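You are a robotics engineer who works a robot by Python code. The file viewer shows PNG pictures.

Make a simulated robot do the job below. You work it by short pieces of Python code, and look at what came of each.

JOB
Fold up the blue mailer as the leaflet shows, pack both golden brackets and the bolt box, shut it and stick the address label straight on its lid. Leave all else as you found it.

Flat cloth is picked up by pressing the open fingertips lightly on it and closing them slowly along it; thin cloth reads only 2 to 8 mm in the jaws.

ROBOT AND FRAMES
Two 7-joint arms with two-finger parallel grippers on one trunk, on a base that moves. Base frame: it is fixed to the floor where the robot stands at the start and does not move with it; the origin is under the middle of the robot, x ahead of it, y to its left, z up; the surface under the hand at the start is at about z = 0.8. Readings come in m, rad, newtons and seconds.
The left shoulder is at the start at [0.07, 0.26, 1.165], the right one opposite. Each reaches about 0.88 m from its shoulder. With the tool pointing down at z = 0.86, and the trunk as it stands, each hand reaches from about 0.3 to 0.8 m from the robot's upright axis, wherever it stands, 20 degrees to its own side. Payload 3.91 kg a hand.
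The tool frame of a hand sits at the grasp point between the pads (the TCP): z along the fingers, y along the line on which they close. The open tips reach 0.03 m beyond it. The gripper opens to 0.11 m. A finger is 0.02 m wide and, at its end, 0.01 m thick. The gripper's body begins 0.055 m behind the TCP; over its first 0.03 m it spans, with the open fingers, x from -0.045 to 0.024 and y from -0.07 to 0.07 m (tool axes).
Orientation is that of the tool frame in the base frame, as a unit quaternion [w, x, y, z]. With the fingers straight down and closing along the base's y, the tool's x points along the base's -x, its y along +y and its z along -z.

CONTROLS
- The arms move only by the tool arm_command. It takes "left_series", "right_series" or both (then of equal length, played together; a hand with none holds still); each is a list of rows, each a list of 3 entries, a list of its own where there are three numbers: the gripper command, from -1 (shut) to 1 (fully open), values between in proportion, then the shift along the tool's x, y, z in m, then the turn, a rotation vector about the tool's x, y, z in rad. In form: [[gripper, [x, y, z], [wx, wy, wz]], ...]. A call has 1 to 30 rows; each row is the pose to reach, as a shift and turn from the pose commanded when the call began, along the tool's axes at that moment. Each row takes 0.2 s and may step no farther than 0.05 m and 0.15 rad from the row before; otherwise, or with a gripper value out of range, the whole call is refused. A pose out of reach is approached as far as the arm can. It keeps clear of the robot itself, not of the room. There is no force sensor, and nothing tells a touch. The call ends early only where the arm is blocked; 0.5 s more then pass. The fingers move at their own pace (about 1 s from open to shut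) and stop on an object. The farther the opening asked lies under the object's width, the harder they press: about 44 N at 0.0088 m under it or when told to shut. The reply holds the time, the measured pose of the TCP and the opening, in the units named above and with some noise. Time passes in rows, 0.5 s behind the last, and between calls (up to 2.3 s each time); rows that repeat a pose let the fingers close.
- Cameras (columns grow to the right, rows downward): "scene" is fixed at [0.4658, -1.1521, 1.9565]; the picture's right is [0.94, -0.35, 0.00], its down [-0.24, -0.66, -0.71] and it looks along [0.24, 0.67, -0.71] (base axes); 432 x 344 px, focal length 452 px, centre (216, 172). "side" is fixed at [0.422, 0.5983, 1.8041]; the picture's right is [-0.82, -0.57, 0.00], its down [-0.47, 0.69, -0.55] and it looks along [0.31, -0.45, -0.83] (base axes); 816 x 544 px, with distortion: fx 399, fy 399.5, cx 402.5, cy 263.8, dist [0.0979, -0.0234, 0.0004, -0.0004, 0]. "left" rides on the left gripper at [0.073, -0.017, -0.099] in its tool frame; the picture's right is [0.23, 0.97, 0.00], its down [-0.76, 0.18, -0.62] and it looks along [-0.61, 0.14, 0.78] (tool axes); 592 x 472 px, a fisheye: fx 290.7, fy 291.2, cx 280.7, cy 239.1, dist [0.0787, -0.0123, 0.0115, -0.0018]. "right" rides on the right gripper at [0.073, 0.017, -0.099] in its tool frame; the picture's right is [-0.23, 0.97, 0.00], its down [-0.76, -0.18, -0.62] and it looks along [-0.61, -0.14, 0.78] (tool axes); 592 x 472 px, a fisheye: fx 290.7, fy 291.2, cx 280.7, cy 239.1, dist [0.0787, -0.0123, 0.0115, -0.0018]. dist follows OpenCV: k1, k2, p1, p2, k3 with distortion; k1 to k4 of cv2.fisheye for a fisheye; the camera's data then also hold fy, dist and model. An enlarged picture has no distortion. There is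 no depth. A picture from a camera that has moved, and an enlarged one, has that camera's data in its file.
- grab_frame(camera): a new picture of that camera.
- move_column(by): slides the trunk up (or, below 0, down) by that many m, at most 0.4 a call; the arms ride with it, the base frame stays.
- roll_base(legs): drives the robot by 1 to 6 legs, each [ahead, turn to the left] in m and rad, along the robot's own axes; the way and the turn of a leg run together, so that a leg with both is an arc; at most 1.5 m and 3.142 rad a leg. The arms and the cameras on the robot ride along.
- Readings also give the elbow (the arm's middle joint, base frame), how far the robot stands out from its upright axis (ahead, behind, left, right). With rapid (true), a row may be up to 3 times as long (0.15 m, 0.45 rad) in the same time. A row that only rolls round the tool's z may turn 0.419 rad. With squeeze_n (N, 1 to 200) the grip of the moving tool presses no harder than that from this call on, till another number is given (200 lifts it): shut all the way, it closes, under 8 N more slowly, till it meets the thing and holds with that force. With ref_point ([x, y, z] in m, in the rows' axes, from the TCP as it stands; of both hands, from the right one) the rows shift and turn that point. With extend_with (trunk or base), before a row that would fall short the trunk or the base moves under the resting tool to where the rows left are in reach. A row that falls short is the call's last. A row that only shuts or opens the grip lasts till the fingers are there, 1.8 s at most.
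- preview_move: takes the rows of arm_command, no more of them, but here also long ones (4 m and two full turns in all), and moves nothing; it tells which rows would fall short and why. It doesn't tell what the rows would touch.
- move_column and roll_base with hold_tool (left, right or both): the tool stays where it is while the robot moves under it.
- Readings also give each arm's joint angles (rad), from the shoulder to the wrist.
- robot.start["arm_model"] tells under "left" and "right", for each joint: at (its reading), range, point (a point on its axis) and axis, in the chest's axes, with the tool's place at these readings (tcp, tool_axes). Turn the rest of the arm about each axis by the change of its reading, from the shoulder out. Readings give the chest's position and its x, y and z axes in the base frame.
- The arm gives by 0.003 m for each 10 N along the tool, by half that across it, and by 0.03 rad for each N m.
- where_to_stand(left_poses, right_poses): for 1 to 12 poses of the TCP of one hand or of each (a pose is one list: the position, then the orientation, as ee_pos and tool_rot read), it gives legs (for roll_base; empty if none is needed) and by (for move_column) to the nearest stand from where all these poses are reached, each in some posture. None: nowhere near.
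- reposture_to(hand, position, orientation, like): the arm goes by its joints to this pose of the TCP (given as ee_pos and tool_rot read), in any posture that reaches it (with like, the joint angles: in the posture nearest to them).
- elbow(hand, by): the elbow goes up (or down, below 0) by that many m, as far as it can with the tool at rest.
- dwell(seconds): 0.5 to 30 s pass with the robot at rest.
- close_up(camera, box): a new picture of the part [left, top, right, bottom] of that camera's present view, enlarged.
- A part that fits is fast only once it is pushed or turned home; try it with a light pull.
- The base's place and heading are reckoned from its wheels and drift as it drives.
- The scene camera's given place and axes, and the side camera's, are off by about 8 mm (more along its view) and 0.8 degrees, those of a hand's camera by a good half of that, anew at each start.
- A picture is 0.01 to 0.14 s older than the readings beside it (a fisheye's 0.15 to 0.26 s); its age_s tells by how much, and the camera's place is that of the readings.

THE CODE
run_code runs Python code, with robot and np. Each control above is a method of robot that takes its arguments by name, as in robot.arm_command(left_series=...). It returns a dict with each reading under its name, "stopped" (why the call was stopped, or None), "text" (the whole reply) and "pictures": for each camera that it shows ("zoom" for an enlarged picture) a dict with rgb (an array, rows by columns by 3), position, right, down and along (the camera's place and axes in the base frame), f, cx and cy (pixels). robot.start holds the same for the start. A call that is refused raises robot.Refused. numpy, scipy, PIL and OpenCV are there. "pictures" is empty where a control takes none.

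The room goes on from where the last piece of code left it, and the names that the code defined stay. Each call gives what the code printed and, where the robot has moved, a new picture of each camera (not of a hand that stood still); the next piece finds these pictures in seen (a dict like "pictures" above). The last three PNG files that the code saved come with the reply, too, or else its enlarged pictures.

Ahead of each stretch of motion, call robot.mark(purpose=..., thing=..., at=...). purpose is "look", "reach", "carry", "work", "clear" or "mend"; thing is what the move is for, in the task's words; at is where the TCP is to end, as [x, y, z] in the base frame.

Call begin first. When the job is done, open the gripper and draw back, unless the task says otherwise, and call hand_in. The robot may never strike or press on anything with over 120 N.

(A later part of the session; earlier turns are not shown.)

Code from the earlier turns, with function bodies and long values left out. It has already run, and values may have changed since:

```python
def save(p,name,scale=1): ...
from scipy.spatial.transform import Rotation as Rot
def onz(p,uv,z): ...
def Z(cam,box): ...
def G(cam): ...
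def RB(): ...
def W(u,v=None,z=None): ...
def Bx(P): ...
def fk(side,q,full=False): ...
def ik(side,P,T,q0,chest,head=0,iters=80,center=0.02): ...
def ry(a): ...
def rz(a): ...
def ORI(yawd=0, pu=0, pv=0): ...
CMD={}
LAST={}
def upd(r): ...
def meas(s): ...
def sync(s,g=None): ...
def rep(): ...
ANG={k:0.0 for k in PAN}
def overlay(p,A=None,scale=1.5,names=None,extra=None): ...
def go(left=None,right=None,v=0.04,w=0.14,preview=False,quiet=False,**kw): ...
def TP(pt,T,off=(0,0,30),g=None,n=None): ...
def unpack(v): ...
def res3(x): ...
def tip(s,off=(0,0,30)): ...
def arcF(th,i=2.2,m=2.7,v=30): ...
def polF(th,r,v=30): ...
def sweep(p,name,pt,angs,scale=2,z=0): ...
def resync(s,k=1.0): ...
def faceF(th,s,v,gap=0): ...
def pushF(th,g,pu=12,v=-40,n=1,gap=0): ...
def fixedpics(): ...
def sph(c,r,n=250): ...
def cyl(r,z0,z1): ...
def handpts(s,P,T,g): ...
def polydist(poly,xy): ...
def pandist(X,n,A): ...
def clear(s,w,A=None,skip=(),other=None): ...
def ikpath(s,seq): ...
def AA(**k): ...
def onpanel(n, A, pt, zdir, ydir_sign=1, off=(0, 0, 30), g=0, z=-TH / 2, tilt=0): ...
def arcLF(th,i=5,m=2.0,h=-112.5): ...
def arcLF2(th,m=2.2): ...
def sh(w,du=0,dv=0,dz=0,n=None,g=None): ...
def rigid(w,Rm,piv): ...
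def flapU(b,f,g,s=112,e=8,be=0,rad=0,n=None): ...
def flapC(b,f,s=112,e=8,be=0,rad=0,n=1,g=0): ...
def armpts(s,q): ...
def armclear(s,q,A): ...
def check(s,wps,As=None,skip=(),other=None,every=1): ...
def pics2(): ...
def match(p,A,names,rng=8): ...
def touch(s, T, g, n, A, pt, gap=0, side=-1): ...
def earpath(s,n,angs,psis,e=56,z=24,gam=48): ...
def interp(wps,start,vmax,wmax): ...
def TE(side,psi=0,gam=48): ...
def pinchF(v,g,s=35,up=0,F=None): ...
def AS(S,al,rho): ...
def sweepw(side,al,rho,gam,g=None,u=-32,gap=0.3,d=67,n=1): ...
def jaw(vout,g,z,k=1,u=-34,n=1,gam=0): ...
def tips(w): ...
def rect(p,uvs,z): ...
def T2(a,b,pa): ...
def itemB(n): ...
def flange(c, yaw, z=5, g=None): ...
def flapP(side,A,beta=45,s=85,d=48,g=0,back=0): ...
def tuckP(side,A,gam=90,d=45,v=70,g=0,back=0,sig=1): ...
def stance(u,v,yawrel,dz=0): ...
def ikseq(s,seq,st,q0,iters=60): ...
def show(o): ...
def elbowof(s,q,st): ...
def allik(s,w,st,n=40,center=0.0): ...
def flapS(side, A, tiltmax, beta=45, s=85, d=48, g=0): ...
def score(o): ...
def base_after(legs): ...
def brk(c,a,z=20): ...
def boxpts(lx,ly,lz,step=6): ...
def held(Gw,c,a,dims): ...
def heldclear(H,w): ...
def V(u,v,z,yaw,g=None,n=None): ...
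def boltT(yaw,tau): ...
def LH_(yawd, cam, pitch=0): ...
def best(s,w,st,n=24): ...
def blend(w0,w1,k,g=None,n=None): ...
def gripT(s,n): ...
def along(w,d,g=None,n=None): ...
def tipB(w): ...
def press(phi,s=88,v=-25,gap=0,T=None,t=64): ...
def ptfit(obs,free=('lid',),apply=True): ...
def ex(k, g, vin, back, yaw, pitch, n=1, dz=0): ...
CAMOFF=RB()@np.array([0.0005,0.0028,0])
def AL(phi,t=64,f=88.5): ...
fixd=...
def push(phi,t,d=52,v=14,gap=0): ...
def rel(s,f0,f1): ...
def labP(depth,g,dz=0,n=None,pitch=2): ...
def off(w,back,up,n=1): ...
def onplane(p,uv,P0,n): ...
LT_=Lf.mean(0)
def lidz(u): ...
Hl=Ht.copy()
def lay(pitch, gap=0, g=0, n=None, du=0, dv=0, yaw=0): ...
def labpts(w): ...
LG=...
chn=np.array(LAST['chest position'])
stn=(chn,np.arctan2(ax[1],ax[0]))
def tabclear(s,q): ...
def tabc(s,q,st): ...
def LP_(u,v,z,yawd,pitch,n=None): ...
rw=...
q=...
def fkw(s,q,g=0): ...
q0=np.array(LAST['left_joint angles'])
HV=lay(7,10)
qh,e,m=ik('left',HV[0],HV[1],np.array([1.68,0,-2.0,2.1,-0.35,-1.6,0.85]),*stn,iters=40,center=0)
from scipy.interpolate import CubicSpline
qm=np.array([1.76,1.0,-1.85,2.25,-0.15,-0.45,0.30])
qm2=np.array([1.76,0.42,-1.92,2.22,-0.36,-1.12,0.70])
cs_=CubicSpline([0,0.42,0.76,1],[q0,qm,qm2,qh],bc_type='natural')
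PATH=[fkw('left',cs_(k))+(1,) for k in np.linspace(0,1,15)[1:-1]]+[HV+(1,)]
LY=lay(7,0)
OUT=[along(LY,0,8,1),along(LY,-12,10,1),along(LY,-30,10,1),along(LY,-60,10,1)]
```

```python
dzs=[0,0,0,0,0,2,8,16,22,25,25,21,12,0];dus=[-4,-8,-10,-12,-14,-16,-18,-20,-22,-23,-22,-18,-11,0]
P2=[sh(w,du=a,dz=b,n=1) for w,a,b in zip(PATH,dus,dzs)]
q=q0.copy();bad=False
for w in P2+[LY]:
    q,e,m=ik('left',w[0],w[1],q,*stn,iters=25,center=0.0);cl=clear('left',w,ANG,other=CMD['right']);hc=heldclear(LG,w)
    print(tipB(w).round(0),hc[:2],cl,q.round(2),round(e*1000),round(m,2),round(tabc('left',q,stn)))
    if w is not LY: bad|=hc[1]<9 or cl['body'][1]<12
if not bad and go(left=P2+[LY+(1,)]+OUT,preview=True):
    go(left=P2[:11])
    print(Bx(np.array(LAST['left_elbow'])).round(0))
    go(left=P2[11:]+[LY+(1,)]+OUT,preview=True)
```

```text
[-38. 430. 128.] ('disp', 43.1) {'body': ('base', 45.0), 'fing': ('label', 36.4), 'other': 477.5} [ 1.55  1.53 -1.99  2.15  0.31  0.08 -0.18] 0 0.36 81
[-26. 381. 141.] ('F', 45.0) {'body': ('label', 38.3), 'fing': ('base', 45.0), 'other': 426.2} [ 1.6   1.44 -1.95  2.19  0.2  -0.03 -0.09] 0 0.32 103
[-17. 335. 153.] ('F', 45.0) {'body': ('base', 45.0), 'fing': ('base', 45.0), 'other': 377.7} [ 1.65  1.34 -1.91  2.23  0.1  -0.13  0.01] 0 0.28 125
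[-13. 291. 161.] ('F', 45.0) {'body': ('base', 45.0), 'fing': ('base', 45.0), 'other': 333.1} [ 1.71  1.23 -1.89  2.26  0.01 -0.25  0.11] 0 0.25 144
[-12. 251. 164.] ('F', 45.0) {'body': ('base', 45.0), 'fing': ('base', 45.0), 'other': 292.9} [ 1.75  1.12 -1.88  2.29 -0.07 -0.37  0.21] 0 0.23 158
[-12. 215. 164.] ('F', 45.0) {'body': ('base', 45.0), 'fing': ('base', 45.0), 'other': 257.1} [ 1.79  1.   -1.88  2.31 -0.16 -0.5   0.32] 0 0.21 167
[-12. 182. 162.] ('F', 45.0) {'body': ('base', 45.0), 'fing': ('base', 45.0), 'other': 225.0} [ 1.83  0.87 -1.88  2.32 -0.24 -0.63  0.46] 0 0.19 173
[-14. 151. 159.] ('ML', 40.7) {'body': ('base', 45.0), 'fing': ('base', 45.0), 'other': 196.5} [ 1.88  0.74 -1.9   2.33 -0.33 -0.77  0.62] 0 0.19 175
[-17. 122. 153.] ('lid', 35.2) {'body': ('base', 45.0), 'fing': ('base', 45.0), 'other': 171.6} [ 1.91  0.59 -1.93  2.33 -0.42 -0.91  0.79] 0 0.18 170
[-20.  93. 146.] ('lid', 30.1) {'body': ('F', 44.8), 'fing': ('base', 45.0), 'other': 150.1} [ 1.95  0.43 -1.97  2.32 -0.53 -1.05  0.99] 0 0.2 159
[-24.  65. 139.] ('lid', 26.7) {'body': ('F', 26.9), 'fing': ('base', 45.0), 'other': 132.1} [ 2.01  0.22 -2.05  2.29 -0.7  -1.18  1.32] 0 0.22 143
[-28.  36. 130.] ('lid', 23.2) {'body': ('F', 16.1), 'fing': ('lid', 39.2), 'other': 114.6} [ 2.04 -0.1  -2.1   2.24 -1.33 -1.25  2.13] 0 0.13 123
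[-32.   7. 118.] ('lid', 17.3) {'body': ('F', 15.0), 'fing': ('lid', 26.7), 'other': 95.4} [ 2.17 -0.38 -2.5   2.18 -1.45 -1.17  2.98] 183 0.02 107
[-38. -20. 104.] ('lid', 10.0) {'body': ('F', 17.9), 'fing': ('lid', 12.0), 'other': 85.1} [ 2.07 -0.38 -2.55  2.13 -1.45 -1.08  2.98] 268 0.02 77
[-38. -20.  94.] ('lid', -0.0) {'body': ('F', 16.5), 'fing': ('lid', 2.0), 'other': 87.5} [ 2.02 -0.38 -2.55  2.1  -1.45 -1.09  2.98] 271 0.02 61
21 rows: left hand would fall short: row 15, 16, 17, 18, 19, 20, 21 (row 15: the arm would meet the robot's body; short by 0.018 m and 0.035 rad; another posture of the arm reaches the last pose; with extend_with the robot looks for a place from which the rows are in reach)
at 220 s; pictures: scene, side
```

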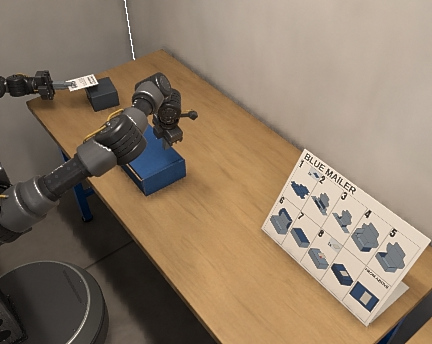

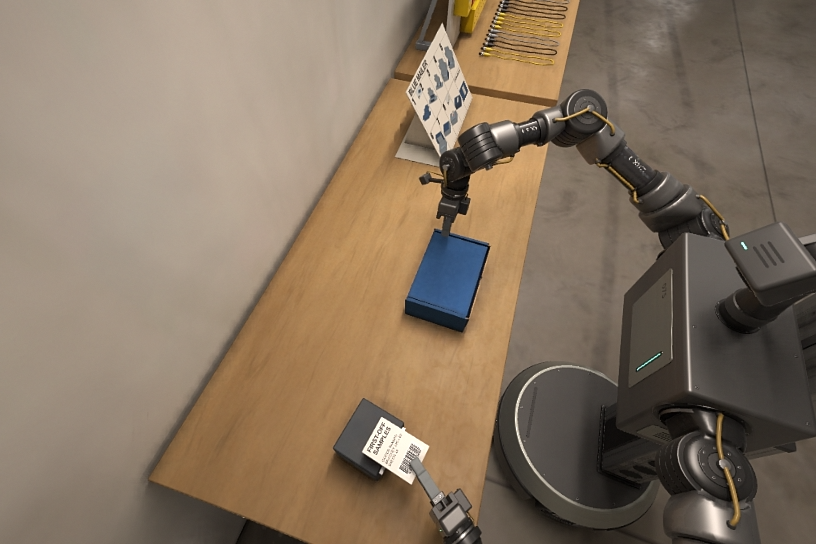

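```python
for dz in(0.14,0.18):
    st=(chn+[0,0,dz],stn[1]);l0=sh(tuple(CMD['left']),dz=dz*1000)
    cand=[sh(blend(l0,HV,0.45,0),du=12,dz=-28,n=6),sh(blend(l0,HV,0.86,0),du=2,dz=4,n=5),HV+(3,),LY+(1,)]
    rw=interp(cand,l0,.04,.14);qa=q0.copy();qb=q0.copy();print('dz',dz)
    for i,w in enumerate(rw):
        qa,e,m=ik('left',w[0],w[1],qa,*st,iters=25,center=0.0);qb,e2,m2=ik('left',w[0],w[1],qb,*st,iters=30)
        if i%2==0:
            S=[x for x in allik('left',w,st,24) if x[0][2]<0] if i>=6 else []
            print('  ',tipB(w).round(0),heldclear(LG,w)[1],clear('left',w)['body'],'minmot',qa.round(2),round(e*1000),round(tabc('left',qa,st)),'centred',round(m2,2),round(tabc('left',qb,st)),'worst',min([round(tabc('left',q_,st)) for q_,_ in S] or [0]))
    print(score(ikseq('right',[V(45,-75,128,180),V(48,-20,84,180),V(-40,-20,80,180)],st,LAST['right_joint angles'])))
```

```text
dz 0.14
   [-55. 442. 238.] 45.0 ('base', 45.0) minmot [ 1.46  1.54 -2.11  2.18  0.53  0.04 -0.35] 0 183 centred 0.33 183 worst 0
   [-48. 367. 206.] 45.0 ('base', 45.0) minmot [ 1.35  1.31 -2.17  2.26  0.75 -0.21 -0.53] 0 155 centred 0.25 155 worst 0
   [-41. 292. 174.] 45.0 ('base', 45.0) minmot [ 1.2   1.05 -2.15  2.28  0.97 -0.41 -0.73] 0 120 centred 0.23 121 worst 0
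   [-37. 213. 153.] 45.0 ('base', 45.0) minmot [ 1.06  0.78 -2.07  2.26  1.15 -0.59 -0.95] 0 90 centred 0.25 91 worst 91
   [-38. 132. 141.] 45.0 ('base', 45.0) minmot [ 0.95  0.51 -1.96  2.18  1.29 -0.74 -1.18] 0 75 centred 0.31 79 worst 79
   [-39.  50. 129.] 36.4 ('F', 19.5) minmot [ 0.88  0.26 -1.88  2.02  1.38 -0.83 -1.31] 0 67 centred 0.45 79 worst 65
   [-38.   3. 113.] 18.8 ('F', 18.4) minmot [ 0.84  0.13 -1.87  1.87  1.37 -0.85 -1.29] 0 56 centred 0.48 73 worst 47
   [-38. -20.  94.] -0.0 ('F', 16.5) minmot [ 0.82  0.07 -1.87  1.77  1.34 -0.84 -1.23] 0 46 centred 0.43 62 worst 40
(0, np.float64(0.25))
dz 0.18
   [-55. 442. 275.] 45.0 ('base', 45.0) minmot [ 1.46  1.53 -2.12  2.17  0.54  0.04 -0.35] 0 220 centred 0.34 220 worst 0
   [-48. 367. 237.] 45.0 ('base', 45.0) minmot [ 1.33  1.29 -2.18  2.25  0.78 -0.19 -0.54] 0 186 centred 0.26 186 worst 0
   [-41. 292. 199.] 45.0 ('base', 45.0) minmot [ 1.17  1.03 -2.16  2.25  1.   -0.39 -0.74] 0 145 centred 0.26 146 worst 0
   [-37. 213. 171.] 45.0 ('base', 45.0) minmot [ 1.03  0.76 -2.08  2.2   1.16 -0.55 -0.93] 0 111 centred 0.3 112 worst 110
   [-38. 132. 153.] 45.0 ('base', 45.0) minmot [ 0.93  0.51 -2.    2.11  1.28 -0.68 -1.11] 0 90 centred 0.38 96 worst 89
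   [-39.  50. 135.] 42.0 ('F', 20.0) minmot [ 0.85  0.26 -1.93  1.93  1.34 -0.77 -1.2 ] 0 76 centred 0.53 90 worst 76
   [-38.   3. 115.] 20.7 ('F', 18.5) minmot [ 0.81  0.13 -1.91  1.77  1.32 -0.79 -1.17] 0 62 centred 0.5 79 worst 57
   [-38. -20.  94.] -0.0 ('F', 16.5) minmot [ 0.78  0.07 -1.91  1.66  1.28 -0.77 -1.11] 0 50 centred 0.44 64 worst 49
(0, np.float64(0.25))
at 220 s; pictures: none, as the robot has not moved
```

```python
import inspect
HV=lay(7,10)
robot.mark(purpose='carry',thing='address label',at=[float(x) for x in HV[0]])
r=robot.move_column(by=0.16);upd(r);print(r['text'])
sync('left');sync('right');rep()
l0=tuple(CMD['left'])
pathL=[sh(blend(l0,HV,0.45,0),du=12,dz=-28,n=6), sh(blend(l0,HV,0.86,0),du=2,dz=4,n=5), HV+(3,)]
RW=TP((45,-75,128),ORI(180,0,14),g=0,n=10)
for w in interp(pathL,CMD['left'],0.04,0.14): print(Bx(w[0]).round(0),heldclear(LG,w))
go(left=pathL,right=[RW],preview=True)
```

```text
time_s: 222.9
left_ee_pos: [0.4484, 0.4978, 1.0752]
left_tool_rot: [0.577, 0.583, 0.406, 0.404]
left_gripper_width: 0.0
left_joint angles: [1.494, 1.621, -2.039, 2.108, 0.426, 0.175, -0.276]
left_elbow: [-0.0113, 0.6078, 1.1952]
right_ee_pos: [0.7172, -0.034, 1.1179]
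right_tool_rot: [-0.125, 0.984, 0.127, -0.018]
right_gripper_width: 0.0
right_joint angles: [2.08, 0.316, -2.037, 1.272, -1.192, 0.695, -0.553]
right_elbow: [0.5482, -0.2711, 1.3767]
trunk travel left (down, up): [-0.719, 0.221]
robot x, y, heading: [0.0797, -0.026, 0.249]
stands out: [0.721, 0.284, 0.708, 0.434]
chest position: [0.0749, -0.0287, 1.2092]
chest axes: [[0.9685, 0.2489, -0.0005], [-0.2489, 0.9685, -0.0002], [0.0005, 0.0004, 1.0]]
left tcp [-82.3 497.3 272. ] err [0. 0. 0.] rot [0. 0. 0.] w 0.0 q [ 1.49  1.62 -2.04  2.11  0.43  0.18 -0.28]
right tcp [ 44.5 -84.9 314.7] err [0. 0. 0.] rot [0. 0. 0.] w 0.0 q [ 2.08  0.32 -2.04  1.27 -1.19  0.7  -0.55]
t 222.9 base [0.0797, -0.026, 0.249] chest [0.0749, -0.0287, 1.2092] stopped None
[-79. 459. 255.] ('F', 45.0, np.float64(252.9))
[-76. 422. 238.] ('F', 45.0, np.float64(234.9))
[-72. 384. 221.] ('F', 45.0, np.float64(216.9))
[-69. 346. 204.] ('F', 45.0, np.float64(198.9))
[-66. 308. 187.] ('F', 45.0, np.float64(180.9))
[-62. 270. 170.] ('F', 45.0, np.float64(162.8))
[-63. 229. 163.] ('F', 45.0, np.float64(154.6))
[-63. 187. 156.] ('F', 45.0, np.float64(146.4))
[-64. 146. 149.] ('F', 45.0, np.float64(138.2))
[-65. 105. 142.] ('F', 45.0, np.float64(129.9))
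[-65.  63. 135.] ('lid', 38.9, np.float64(121.7))
[-65.  40. 126.] ('lid', 29.3, np.float64(112.1))
[-65.  16. 117.] ('lid', 19.6, np.float64(102.4))
[-65.  -7. 108.] ('lid', 10.0, np.float64(92.7))
14 rows: every row is in reach
at 223 s; pictures: scene, right, left, side
```

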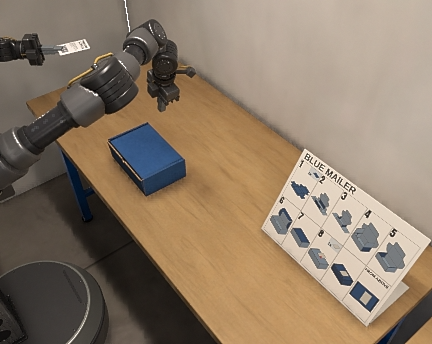

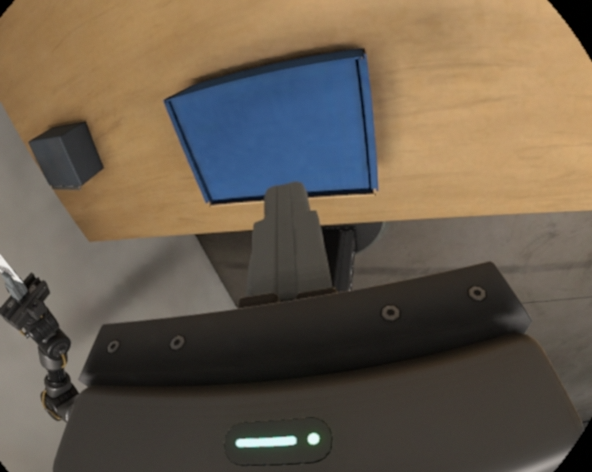

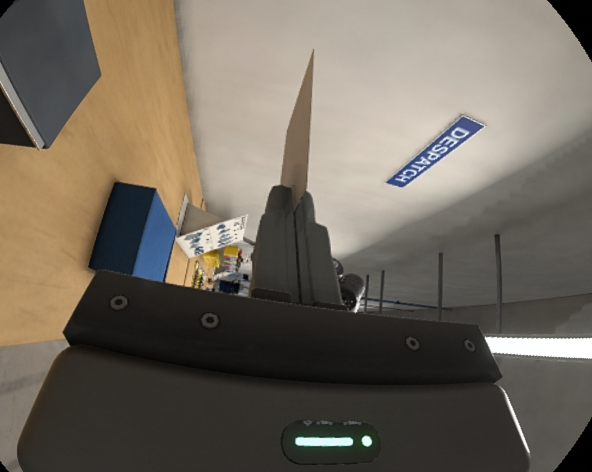

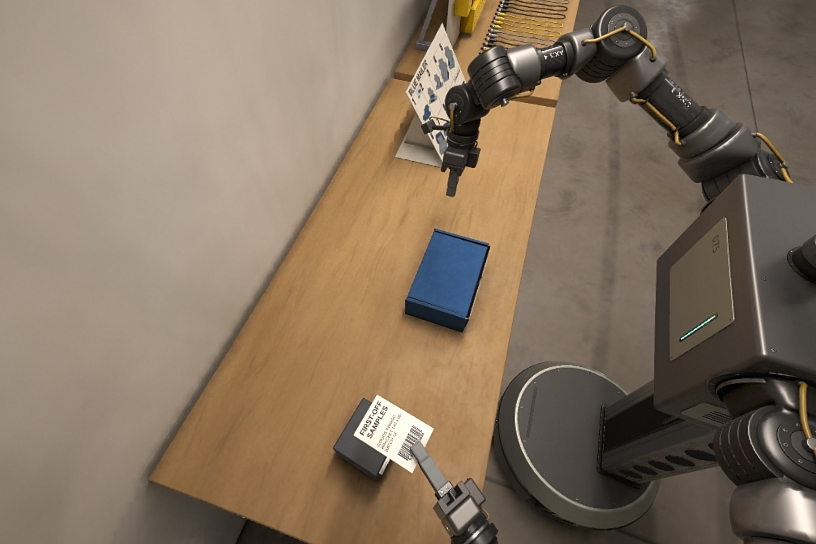

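```python
pz=Z('side',[330,380,460,490]);ps=Z('scene',[290,225,400,320])
P,T=meas('left')
Xl=P+(Hl/1000)@T.T
im=overlay(fixd(pz),names=['base'],scale=1.0,extra=Xl)
save(im,'a.png') if 'path' not in inspect.getsource(save) else None
print(CAMOFF)
print(ps['rgb'].shape,pz['rgb'].shape)
```

```text
[-0.0002  0.0028  0.    ]
(344, 432, 3) (542, 816, 3)
at 223 s; pictures: a.png
```

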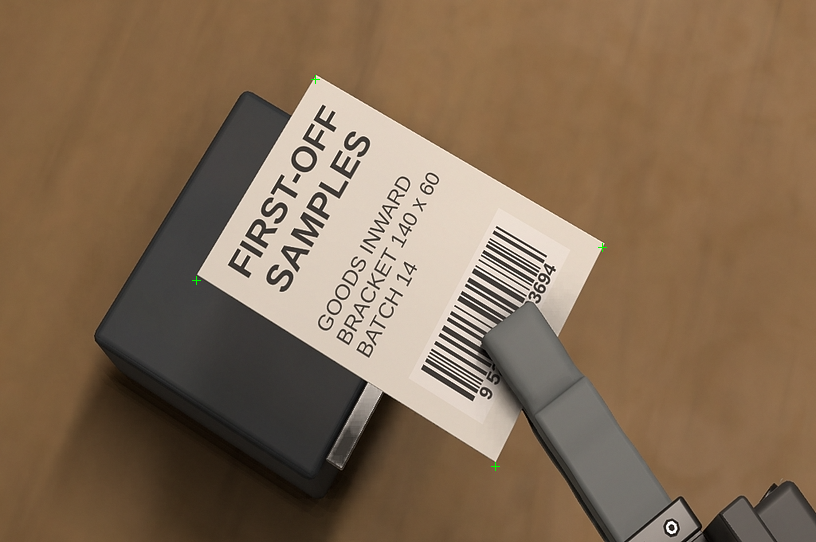

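```python
pa=Z('scene',[335,255,395,315]);pb=Z('scene',[300,230,360,290])
save(np.hstack([pa['rgb'],pb['rgb']]),'a.png',1.6)
```

```text
at 223 s; pictures: a.png
```

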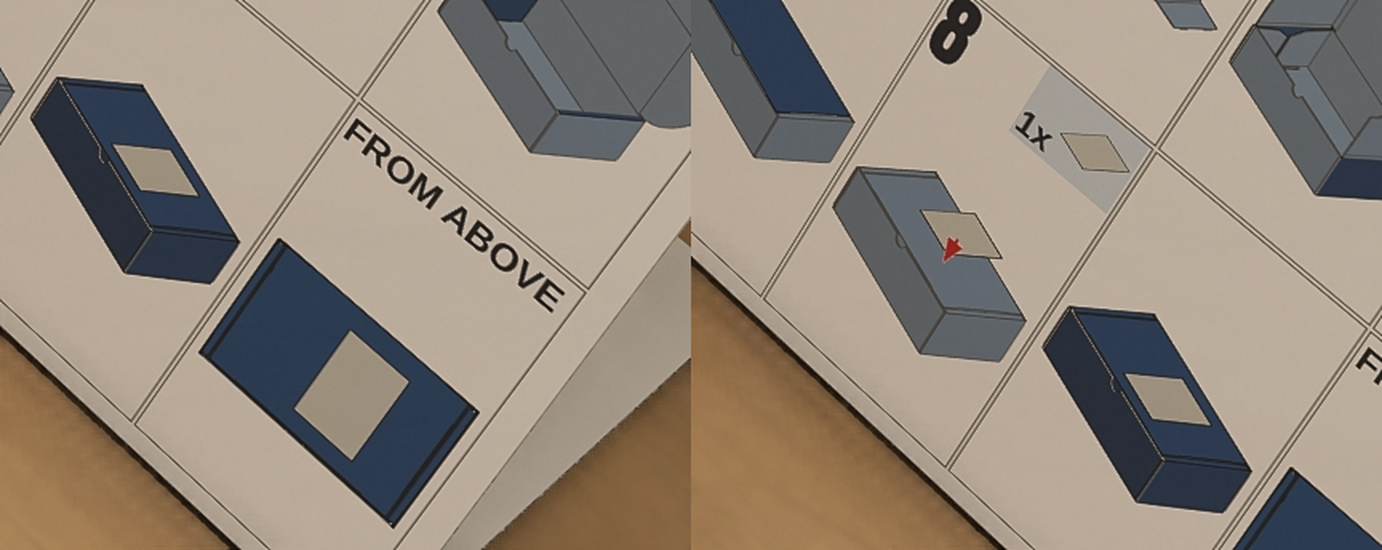

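```python
r=go(left=pathL,right=[RW])
pz=Z('side',[395,220,500,340])
P,T=meas('left')
Xl=P+(Hl/1000)@T.T
print(Bx(Xl).round(1))
tg=[W(LT_[0]+a*57,LT_[1]+b*38,lidz(LT_[0]+a*57)) for a in(-1,1) for b in(-1,1)]
save(overlay(fixd(pz),names=['lid','F','OL','OR'],scale=1.6,extra=list(Xl)),'a.png')
save(pz,'b.png',1.6)
```

```text
left tcp [-62.9  -8.5 108.5] err [ 1.7 -1.2  0.8] rot [-0.1 -0.1  0. ] w 0.0 q [ 0.71  0.09 -1.72  1.75  1.2  -0.76 -1.26]
right tcp [ 43.4 -83.9 158.1] err [-1.6 -1.7  1. ] rot [-0.3  0.1 -0.3] w 0.0 q [ 1.8   0.35 -2.04  1.34 -1.03  0.42 -0.5 ]
t 226.6 base [0.0797, -0.026, 0.249] chest [0.0764, -0.0307, 1.2099] stopped None
[[-54.6 -59.2 107.6]
 [-54.8  17.  107.5]
 [ 58.7  17.   93.8]
 [ 58.7 -59.4  93.9]]
at 227 s; pictures: scene, right, left, side, a.png, b.png
```

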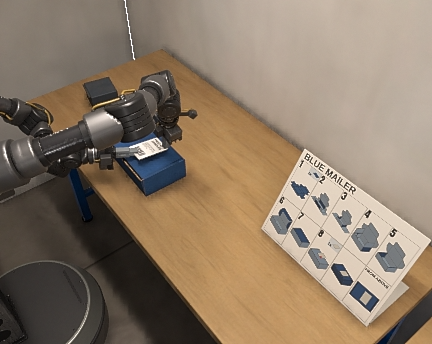

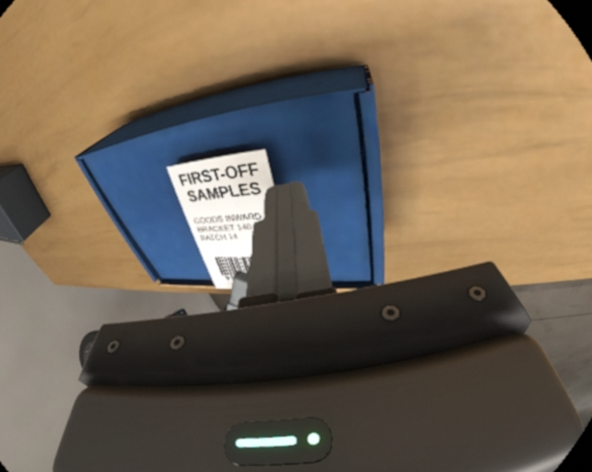

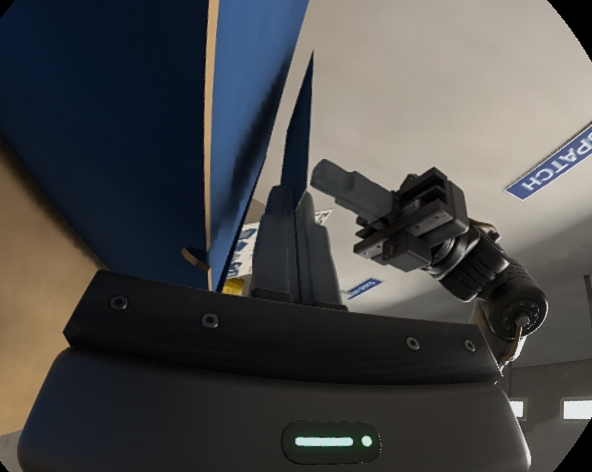

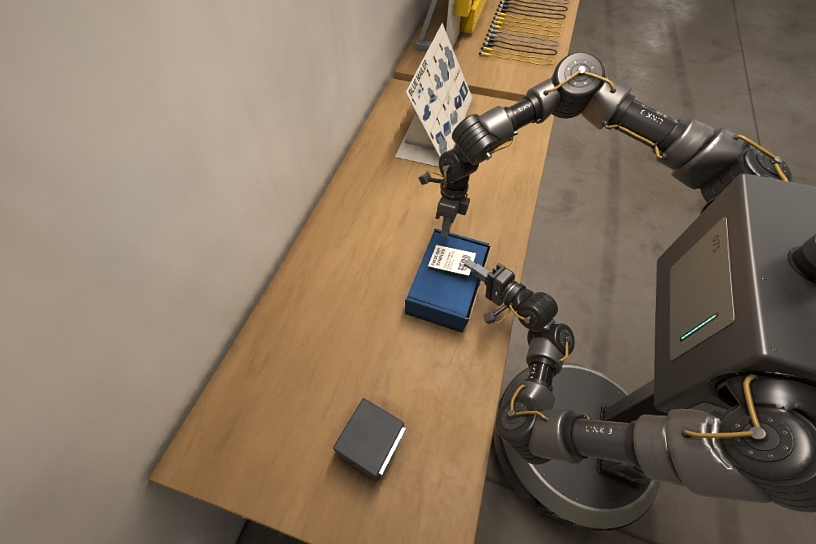

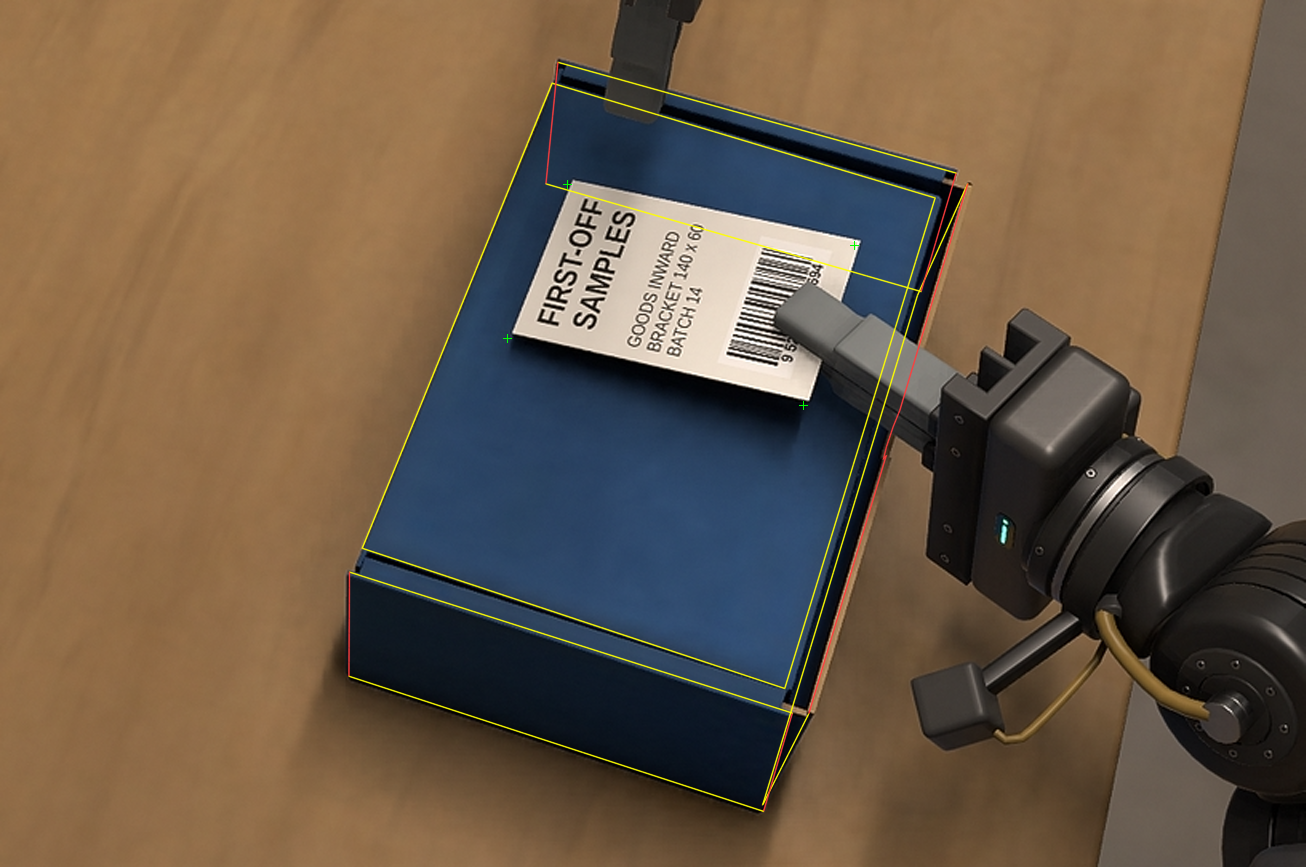

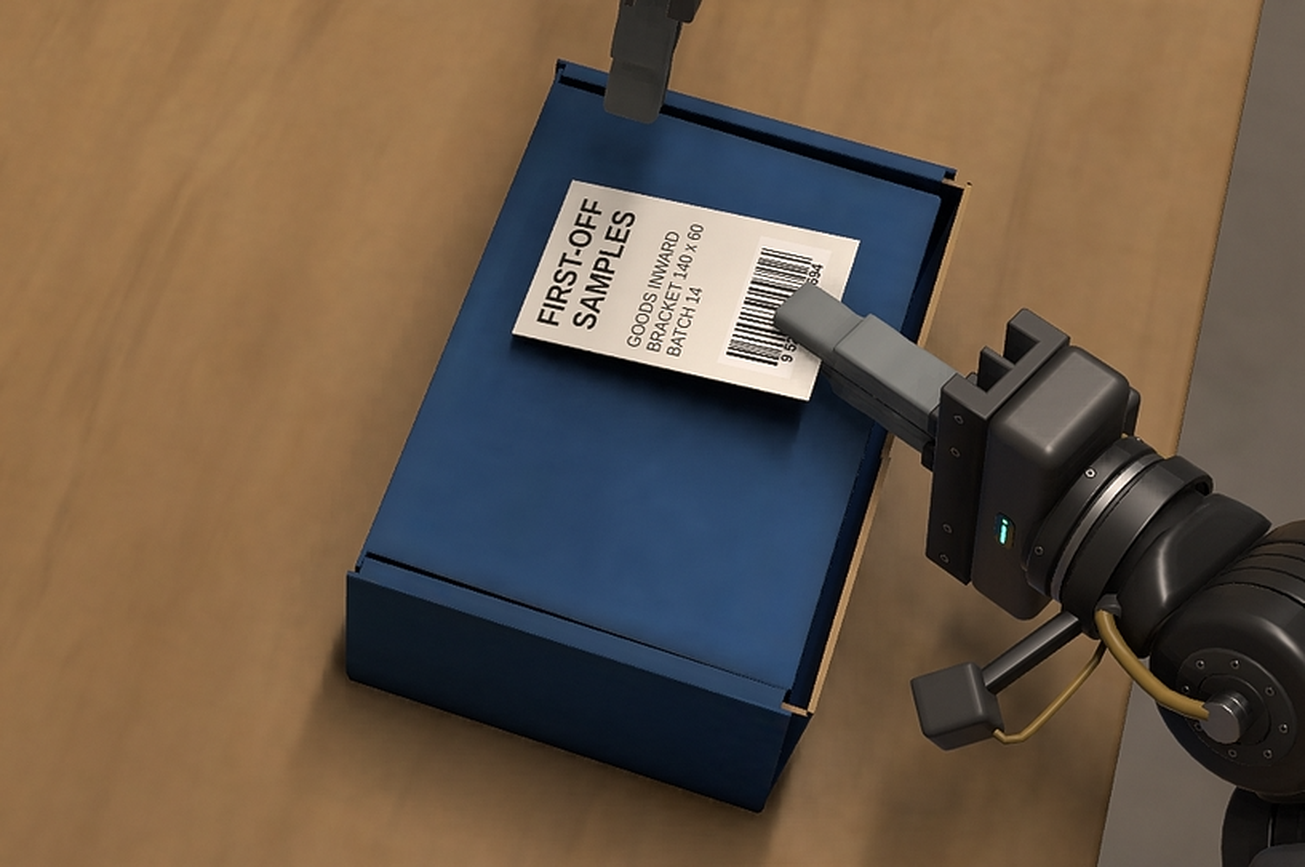

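```python
pf=fixd(pz)
zs=Xl[:,2]
obs=np.array([[860,240.5],[809.5,400.5],[512.5,334],[572,180.5]])/1.6
C=np.array([Bx(onz(pf,obs[i],zs[i])) for i in range(4)]);print(C.round(1),C.mean(0).round(1))
def yawof(C):
    a=(C[3]-C[0]+C[2]-C[1]);b=(C[1]-C[0]+C[2]-C[3])
    return np.degrees(np.arctan2(a[1],a[0])).round(2),(np.degrees(np.arctan2(b[1],b[0]))-90).round(2)
print(yawof(C))
# box corners by the same camera
for nm,uv,z in [('OL back top',(346.5,573),82.5),('OR back top',(557,60),82.5),('OR front top',(956,171),82.5),('OL front top',(786,712),82.5)]:
    print(nm,Bx(onz(pf,np.array(uv)/1.6,W(0,0,z)[2])).round(1))
pr=Z('right',[60,50,400,300]);save(overlay(pr,names=['lid','F','OL','OR'],scale=2,extra=list(Xl)),'a.png')
pl=G('left');save(overlay(pl,names=['lid','F'],scale=2,extra=list(Xl)),'b.png')
```

```text
[[-56.  -62.3 107.6]
 [-56.3  14.1 107.5]
 [ 57.5  14.5  93.8]
 [ 57.8 -62.1  93.9]] [  0.8 -23.9 100.7]
(np.float64(0.16), np.float64(0.24))
OL back top [ 83.9 126.8  82.5]
OR back top [  83.7 -126.9   82.5]
OR front top [ -82.7 -126.8   82.5]
OL front top [-80.8 126.5  82.5]
at 227 s; pictures: a.png, b.png
```

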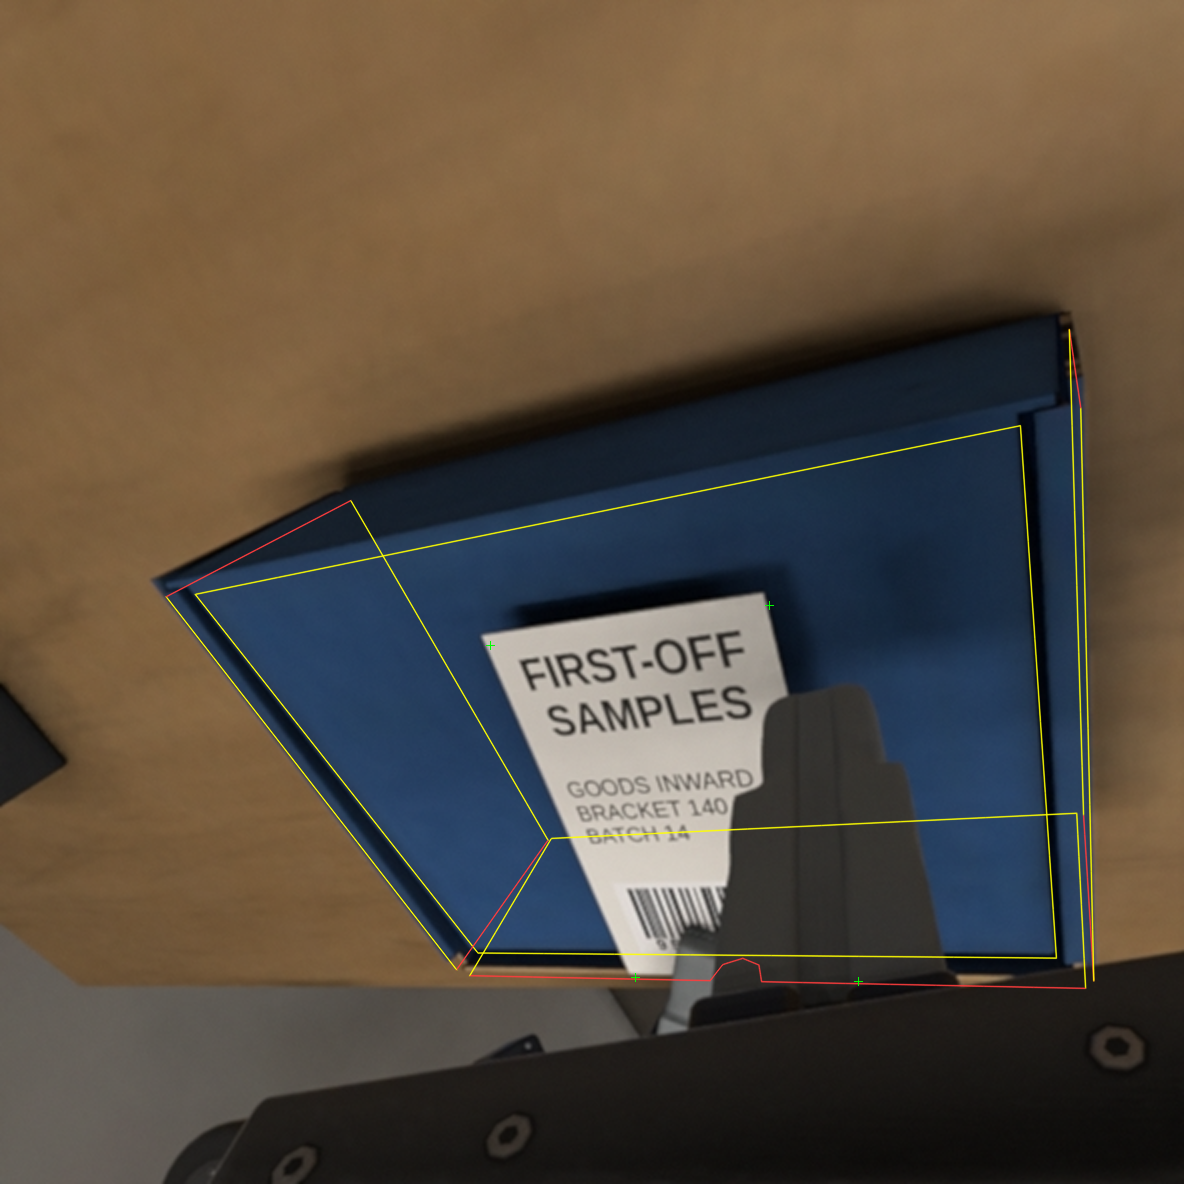

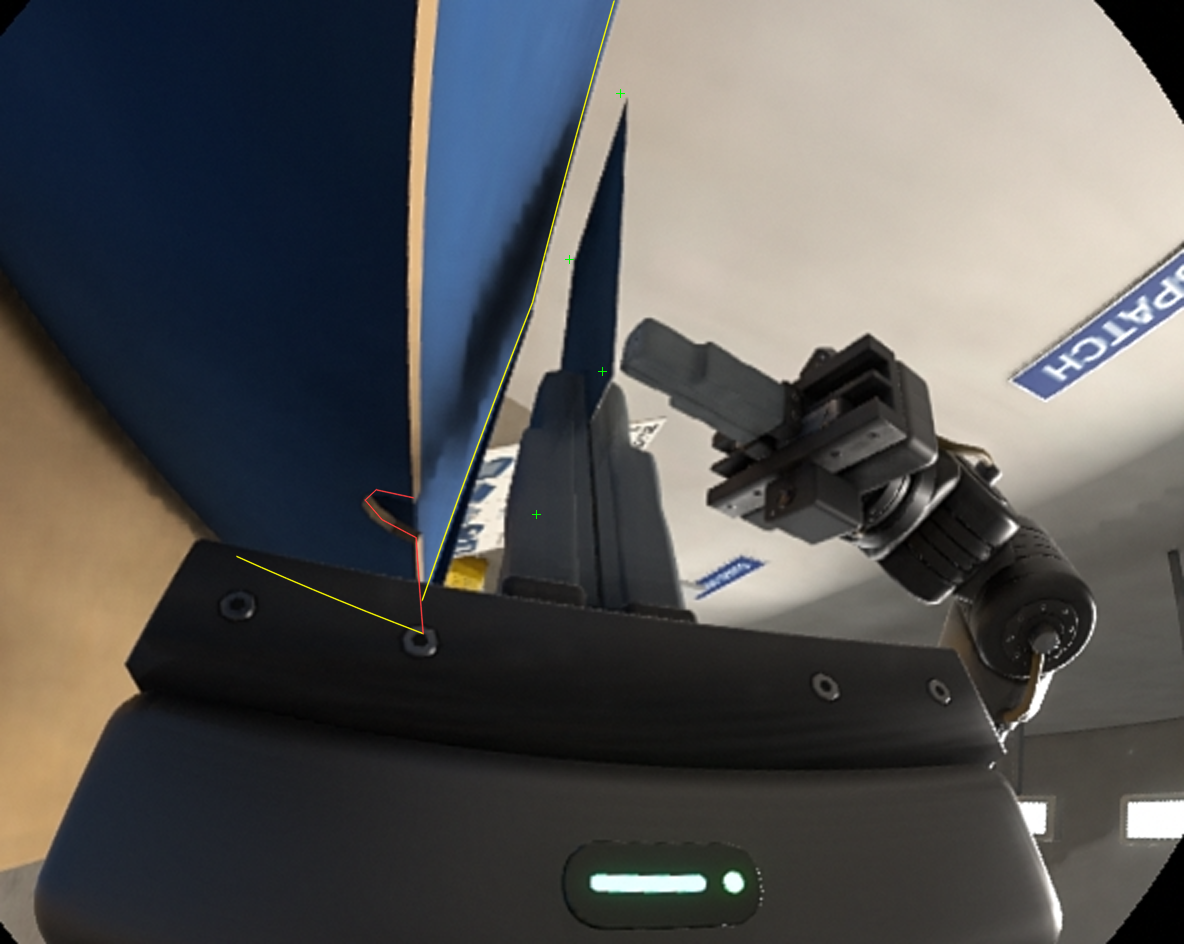

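```python
LY=lay(7,-1.2,g=0,du=0,dv=3,yaw=-0.2)
print(labpts(LY).round(1))
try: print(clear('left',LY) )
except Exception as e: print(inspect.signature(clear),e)
robot.mark(purpose='carry',thing='address label',at=[float(x) for x in LY[0]])
r=go(left=[sh(LY,dz=3,n=2),LY+(2,)],right=[TP((47,-34,104),ORI(180,0,5),g=0,n=3),V(48,-20,92,180,0,2)])
pz=Z('side',[410,230,490,290]);save(pz,'a.png',1.4)
P,T=meas('left');Xl=P+(Hl/1000)@T.T
pl=Z('left',[200,20,380,260]);save(overlay(pl,names=['lid','F'],scale=1.5,extra=list(Xl)),'b.png')
```

```text
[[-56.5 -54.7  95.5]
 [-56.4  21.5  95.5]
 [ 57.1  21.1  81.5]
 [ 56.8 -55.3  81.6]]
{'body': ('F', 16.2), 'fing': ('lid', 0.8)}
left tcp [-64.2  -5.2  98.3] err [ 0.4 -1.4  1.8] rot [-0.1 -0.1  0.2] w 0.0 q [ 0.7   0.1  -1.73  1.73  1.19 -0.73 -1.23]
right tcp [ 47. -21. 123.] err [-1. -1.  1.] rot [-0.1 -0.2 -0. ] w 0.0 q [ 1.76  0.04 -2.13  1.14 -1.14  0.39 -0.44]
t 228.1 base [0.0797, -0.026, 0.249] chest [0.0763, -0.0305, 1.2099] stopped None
at 228 s; pictures: scene, right, left, side, a.png, b.png
```

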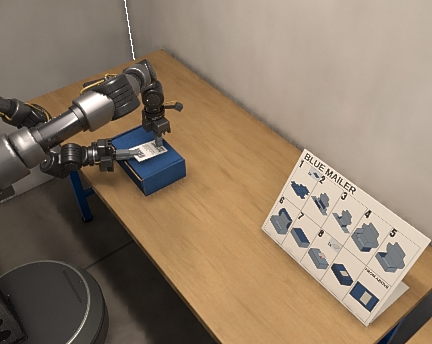

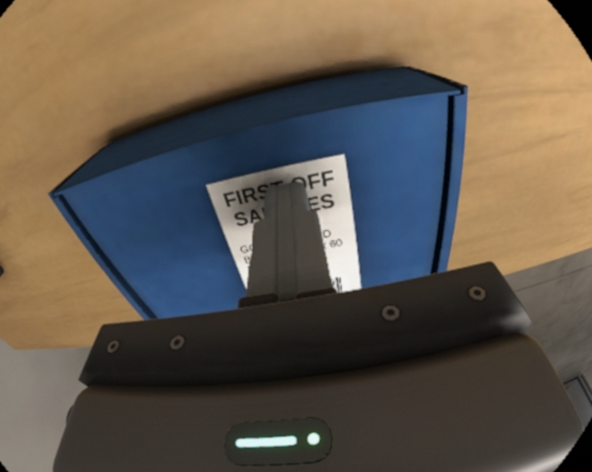

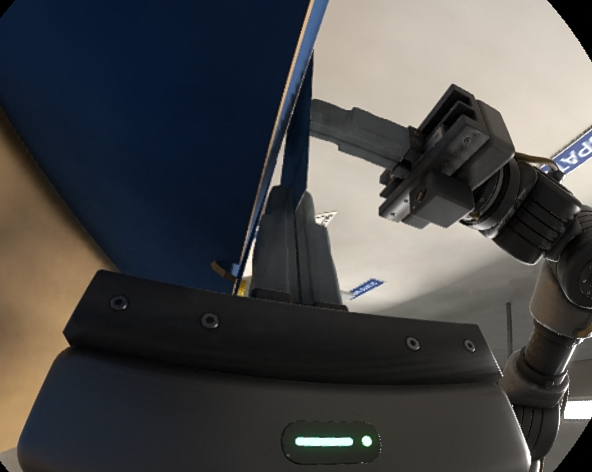

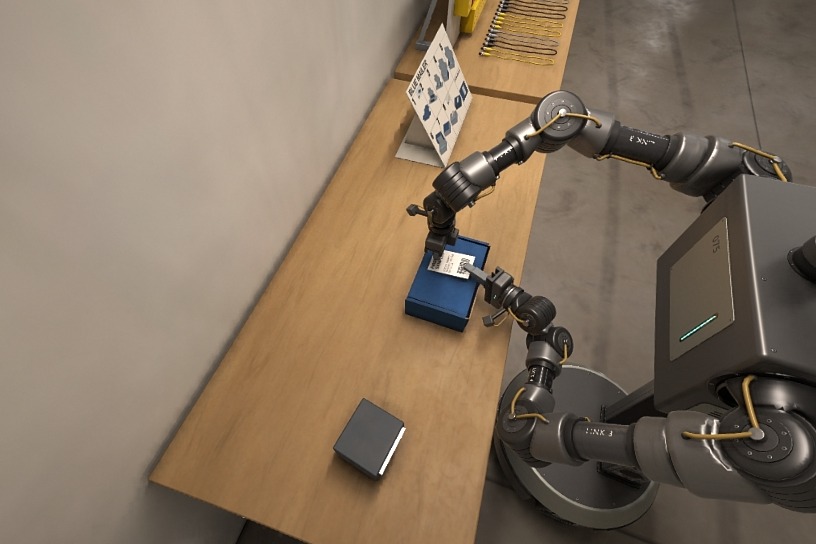

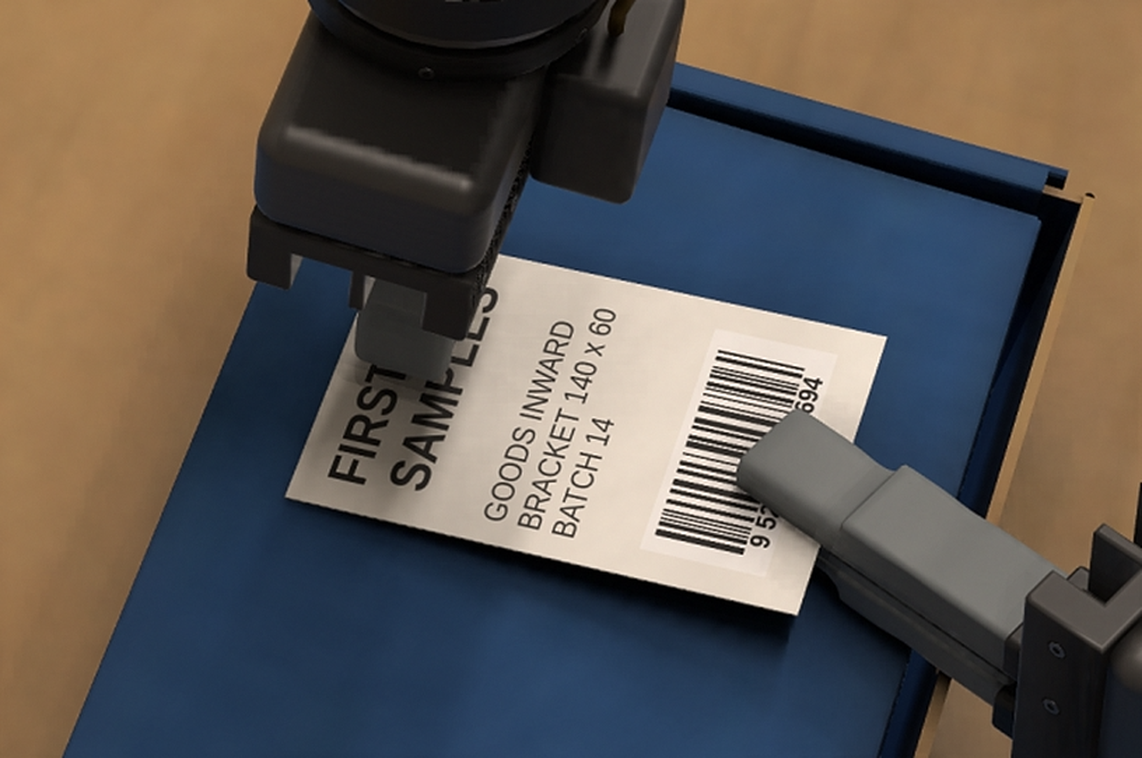

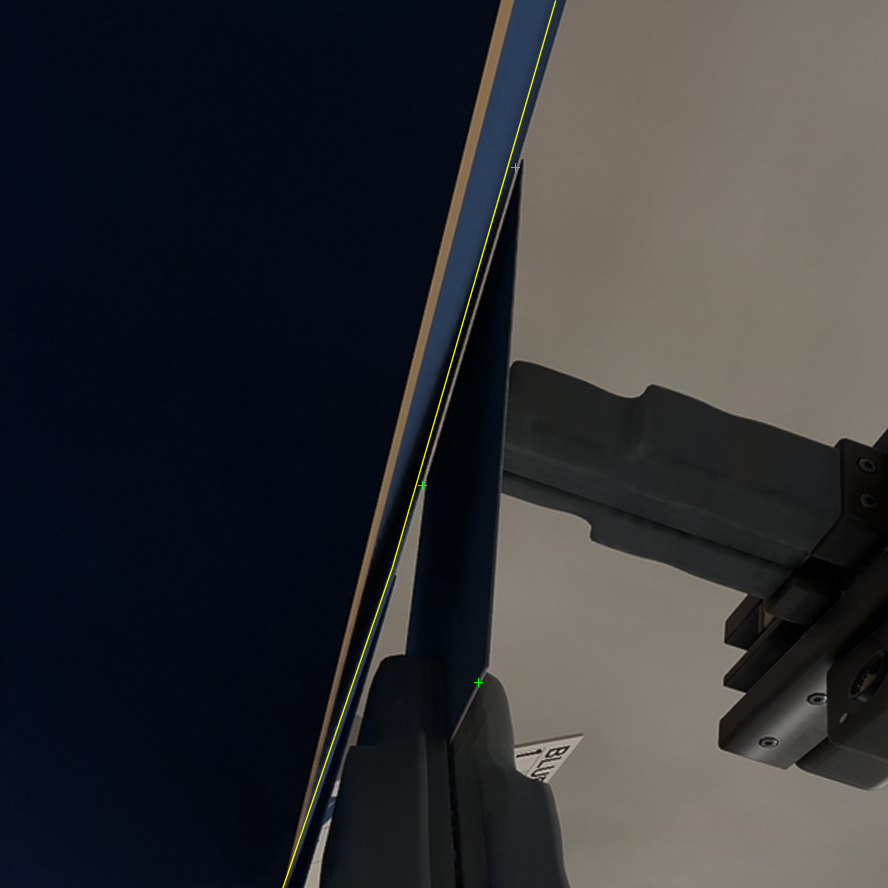

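```python
pf=fixd(pz)
obs=np.array([[887,337],[797.5,615],[286,496.5]])/1.4
C=np.array([Bx(onz(pf,obs[i],Xl[i,2])) for i in range(3)]);print(C.round(1))
RP=V(48,-20,82.0,180,0,2)
robot.mark(purpose='work',thing='address label',at=[float(x) for x in RP[0]])
r=go(left=[sh(LY,dz=-0.8,n=2)],right=[RP])
pz=Z('side',[410,230,490,290]);save(pz,'a.png',1.4)
P,T=meas('left');Xl=P+(Hl/1000)@T.T
pl=Z('left',[200,20,380,260]);save(overlay(pl,names=['lid','F'],scale=1.5,extra=list(Xl)),'b.png')
```

```text
[[-55.8 -57.7  97.4]
 [-55.7  18.6  97.3]
 [ 57.6  18.3  83.6]]
left tcp [-63.7  -5.   96.7] err [ 0.9 -1.2  1. ] rot [-0.  -0.1  0.3] w 0.0 q [ 0.7   0.1  -1.73  1.73  1.18 -0.73 -1.23]
right tcp [ 46.4 -22.2 115.2] err [-1.6 -2.2  3.2] rot [-0.2 -0.3 -0. ] w 0.0 q [ 1.75  0.04 -2.13  1.14 -1.13  0.38 -0.44]
t 228.8 base [0.0797, -0.026, 0.249] chest [0.076, -0.0305, 1.2101] stopped None
at 229 s; pictures: scene, right, side, a.png, b.png
```

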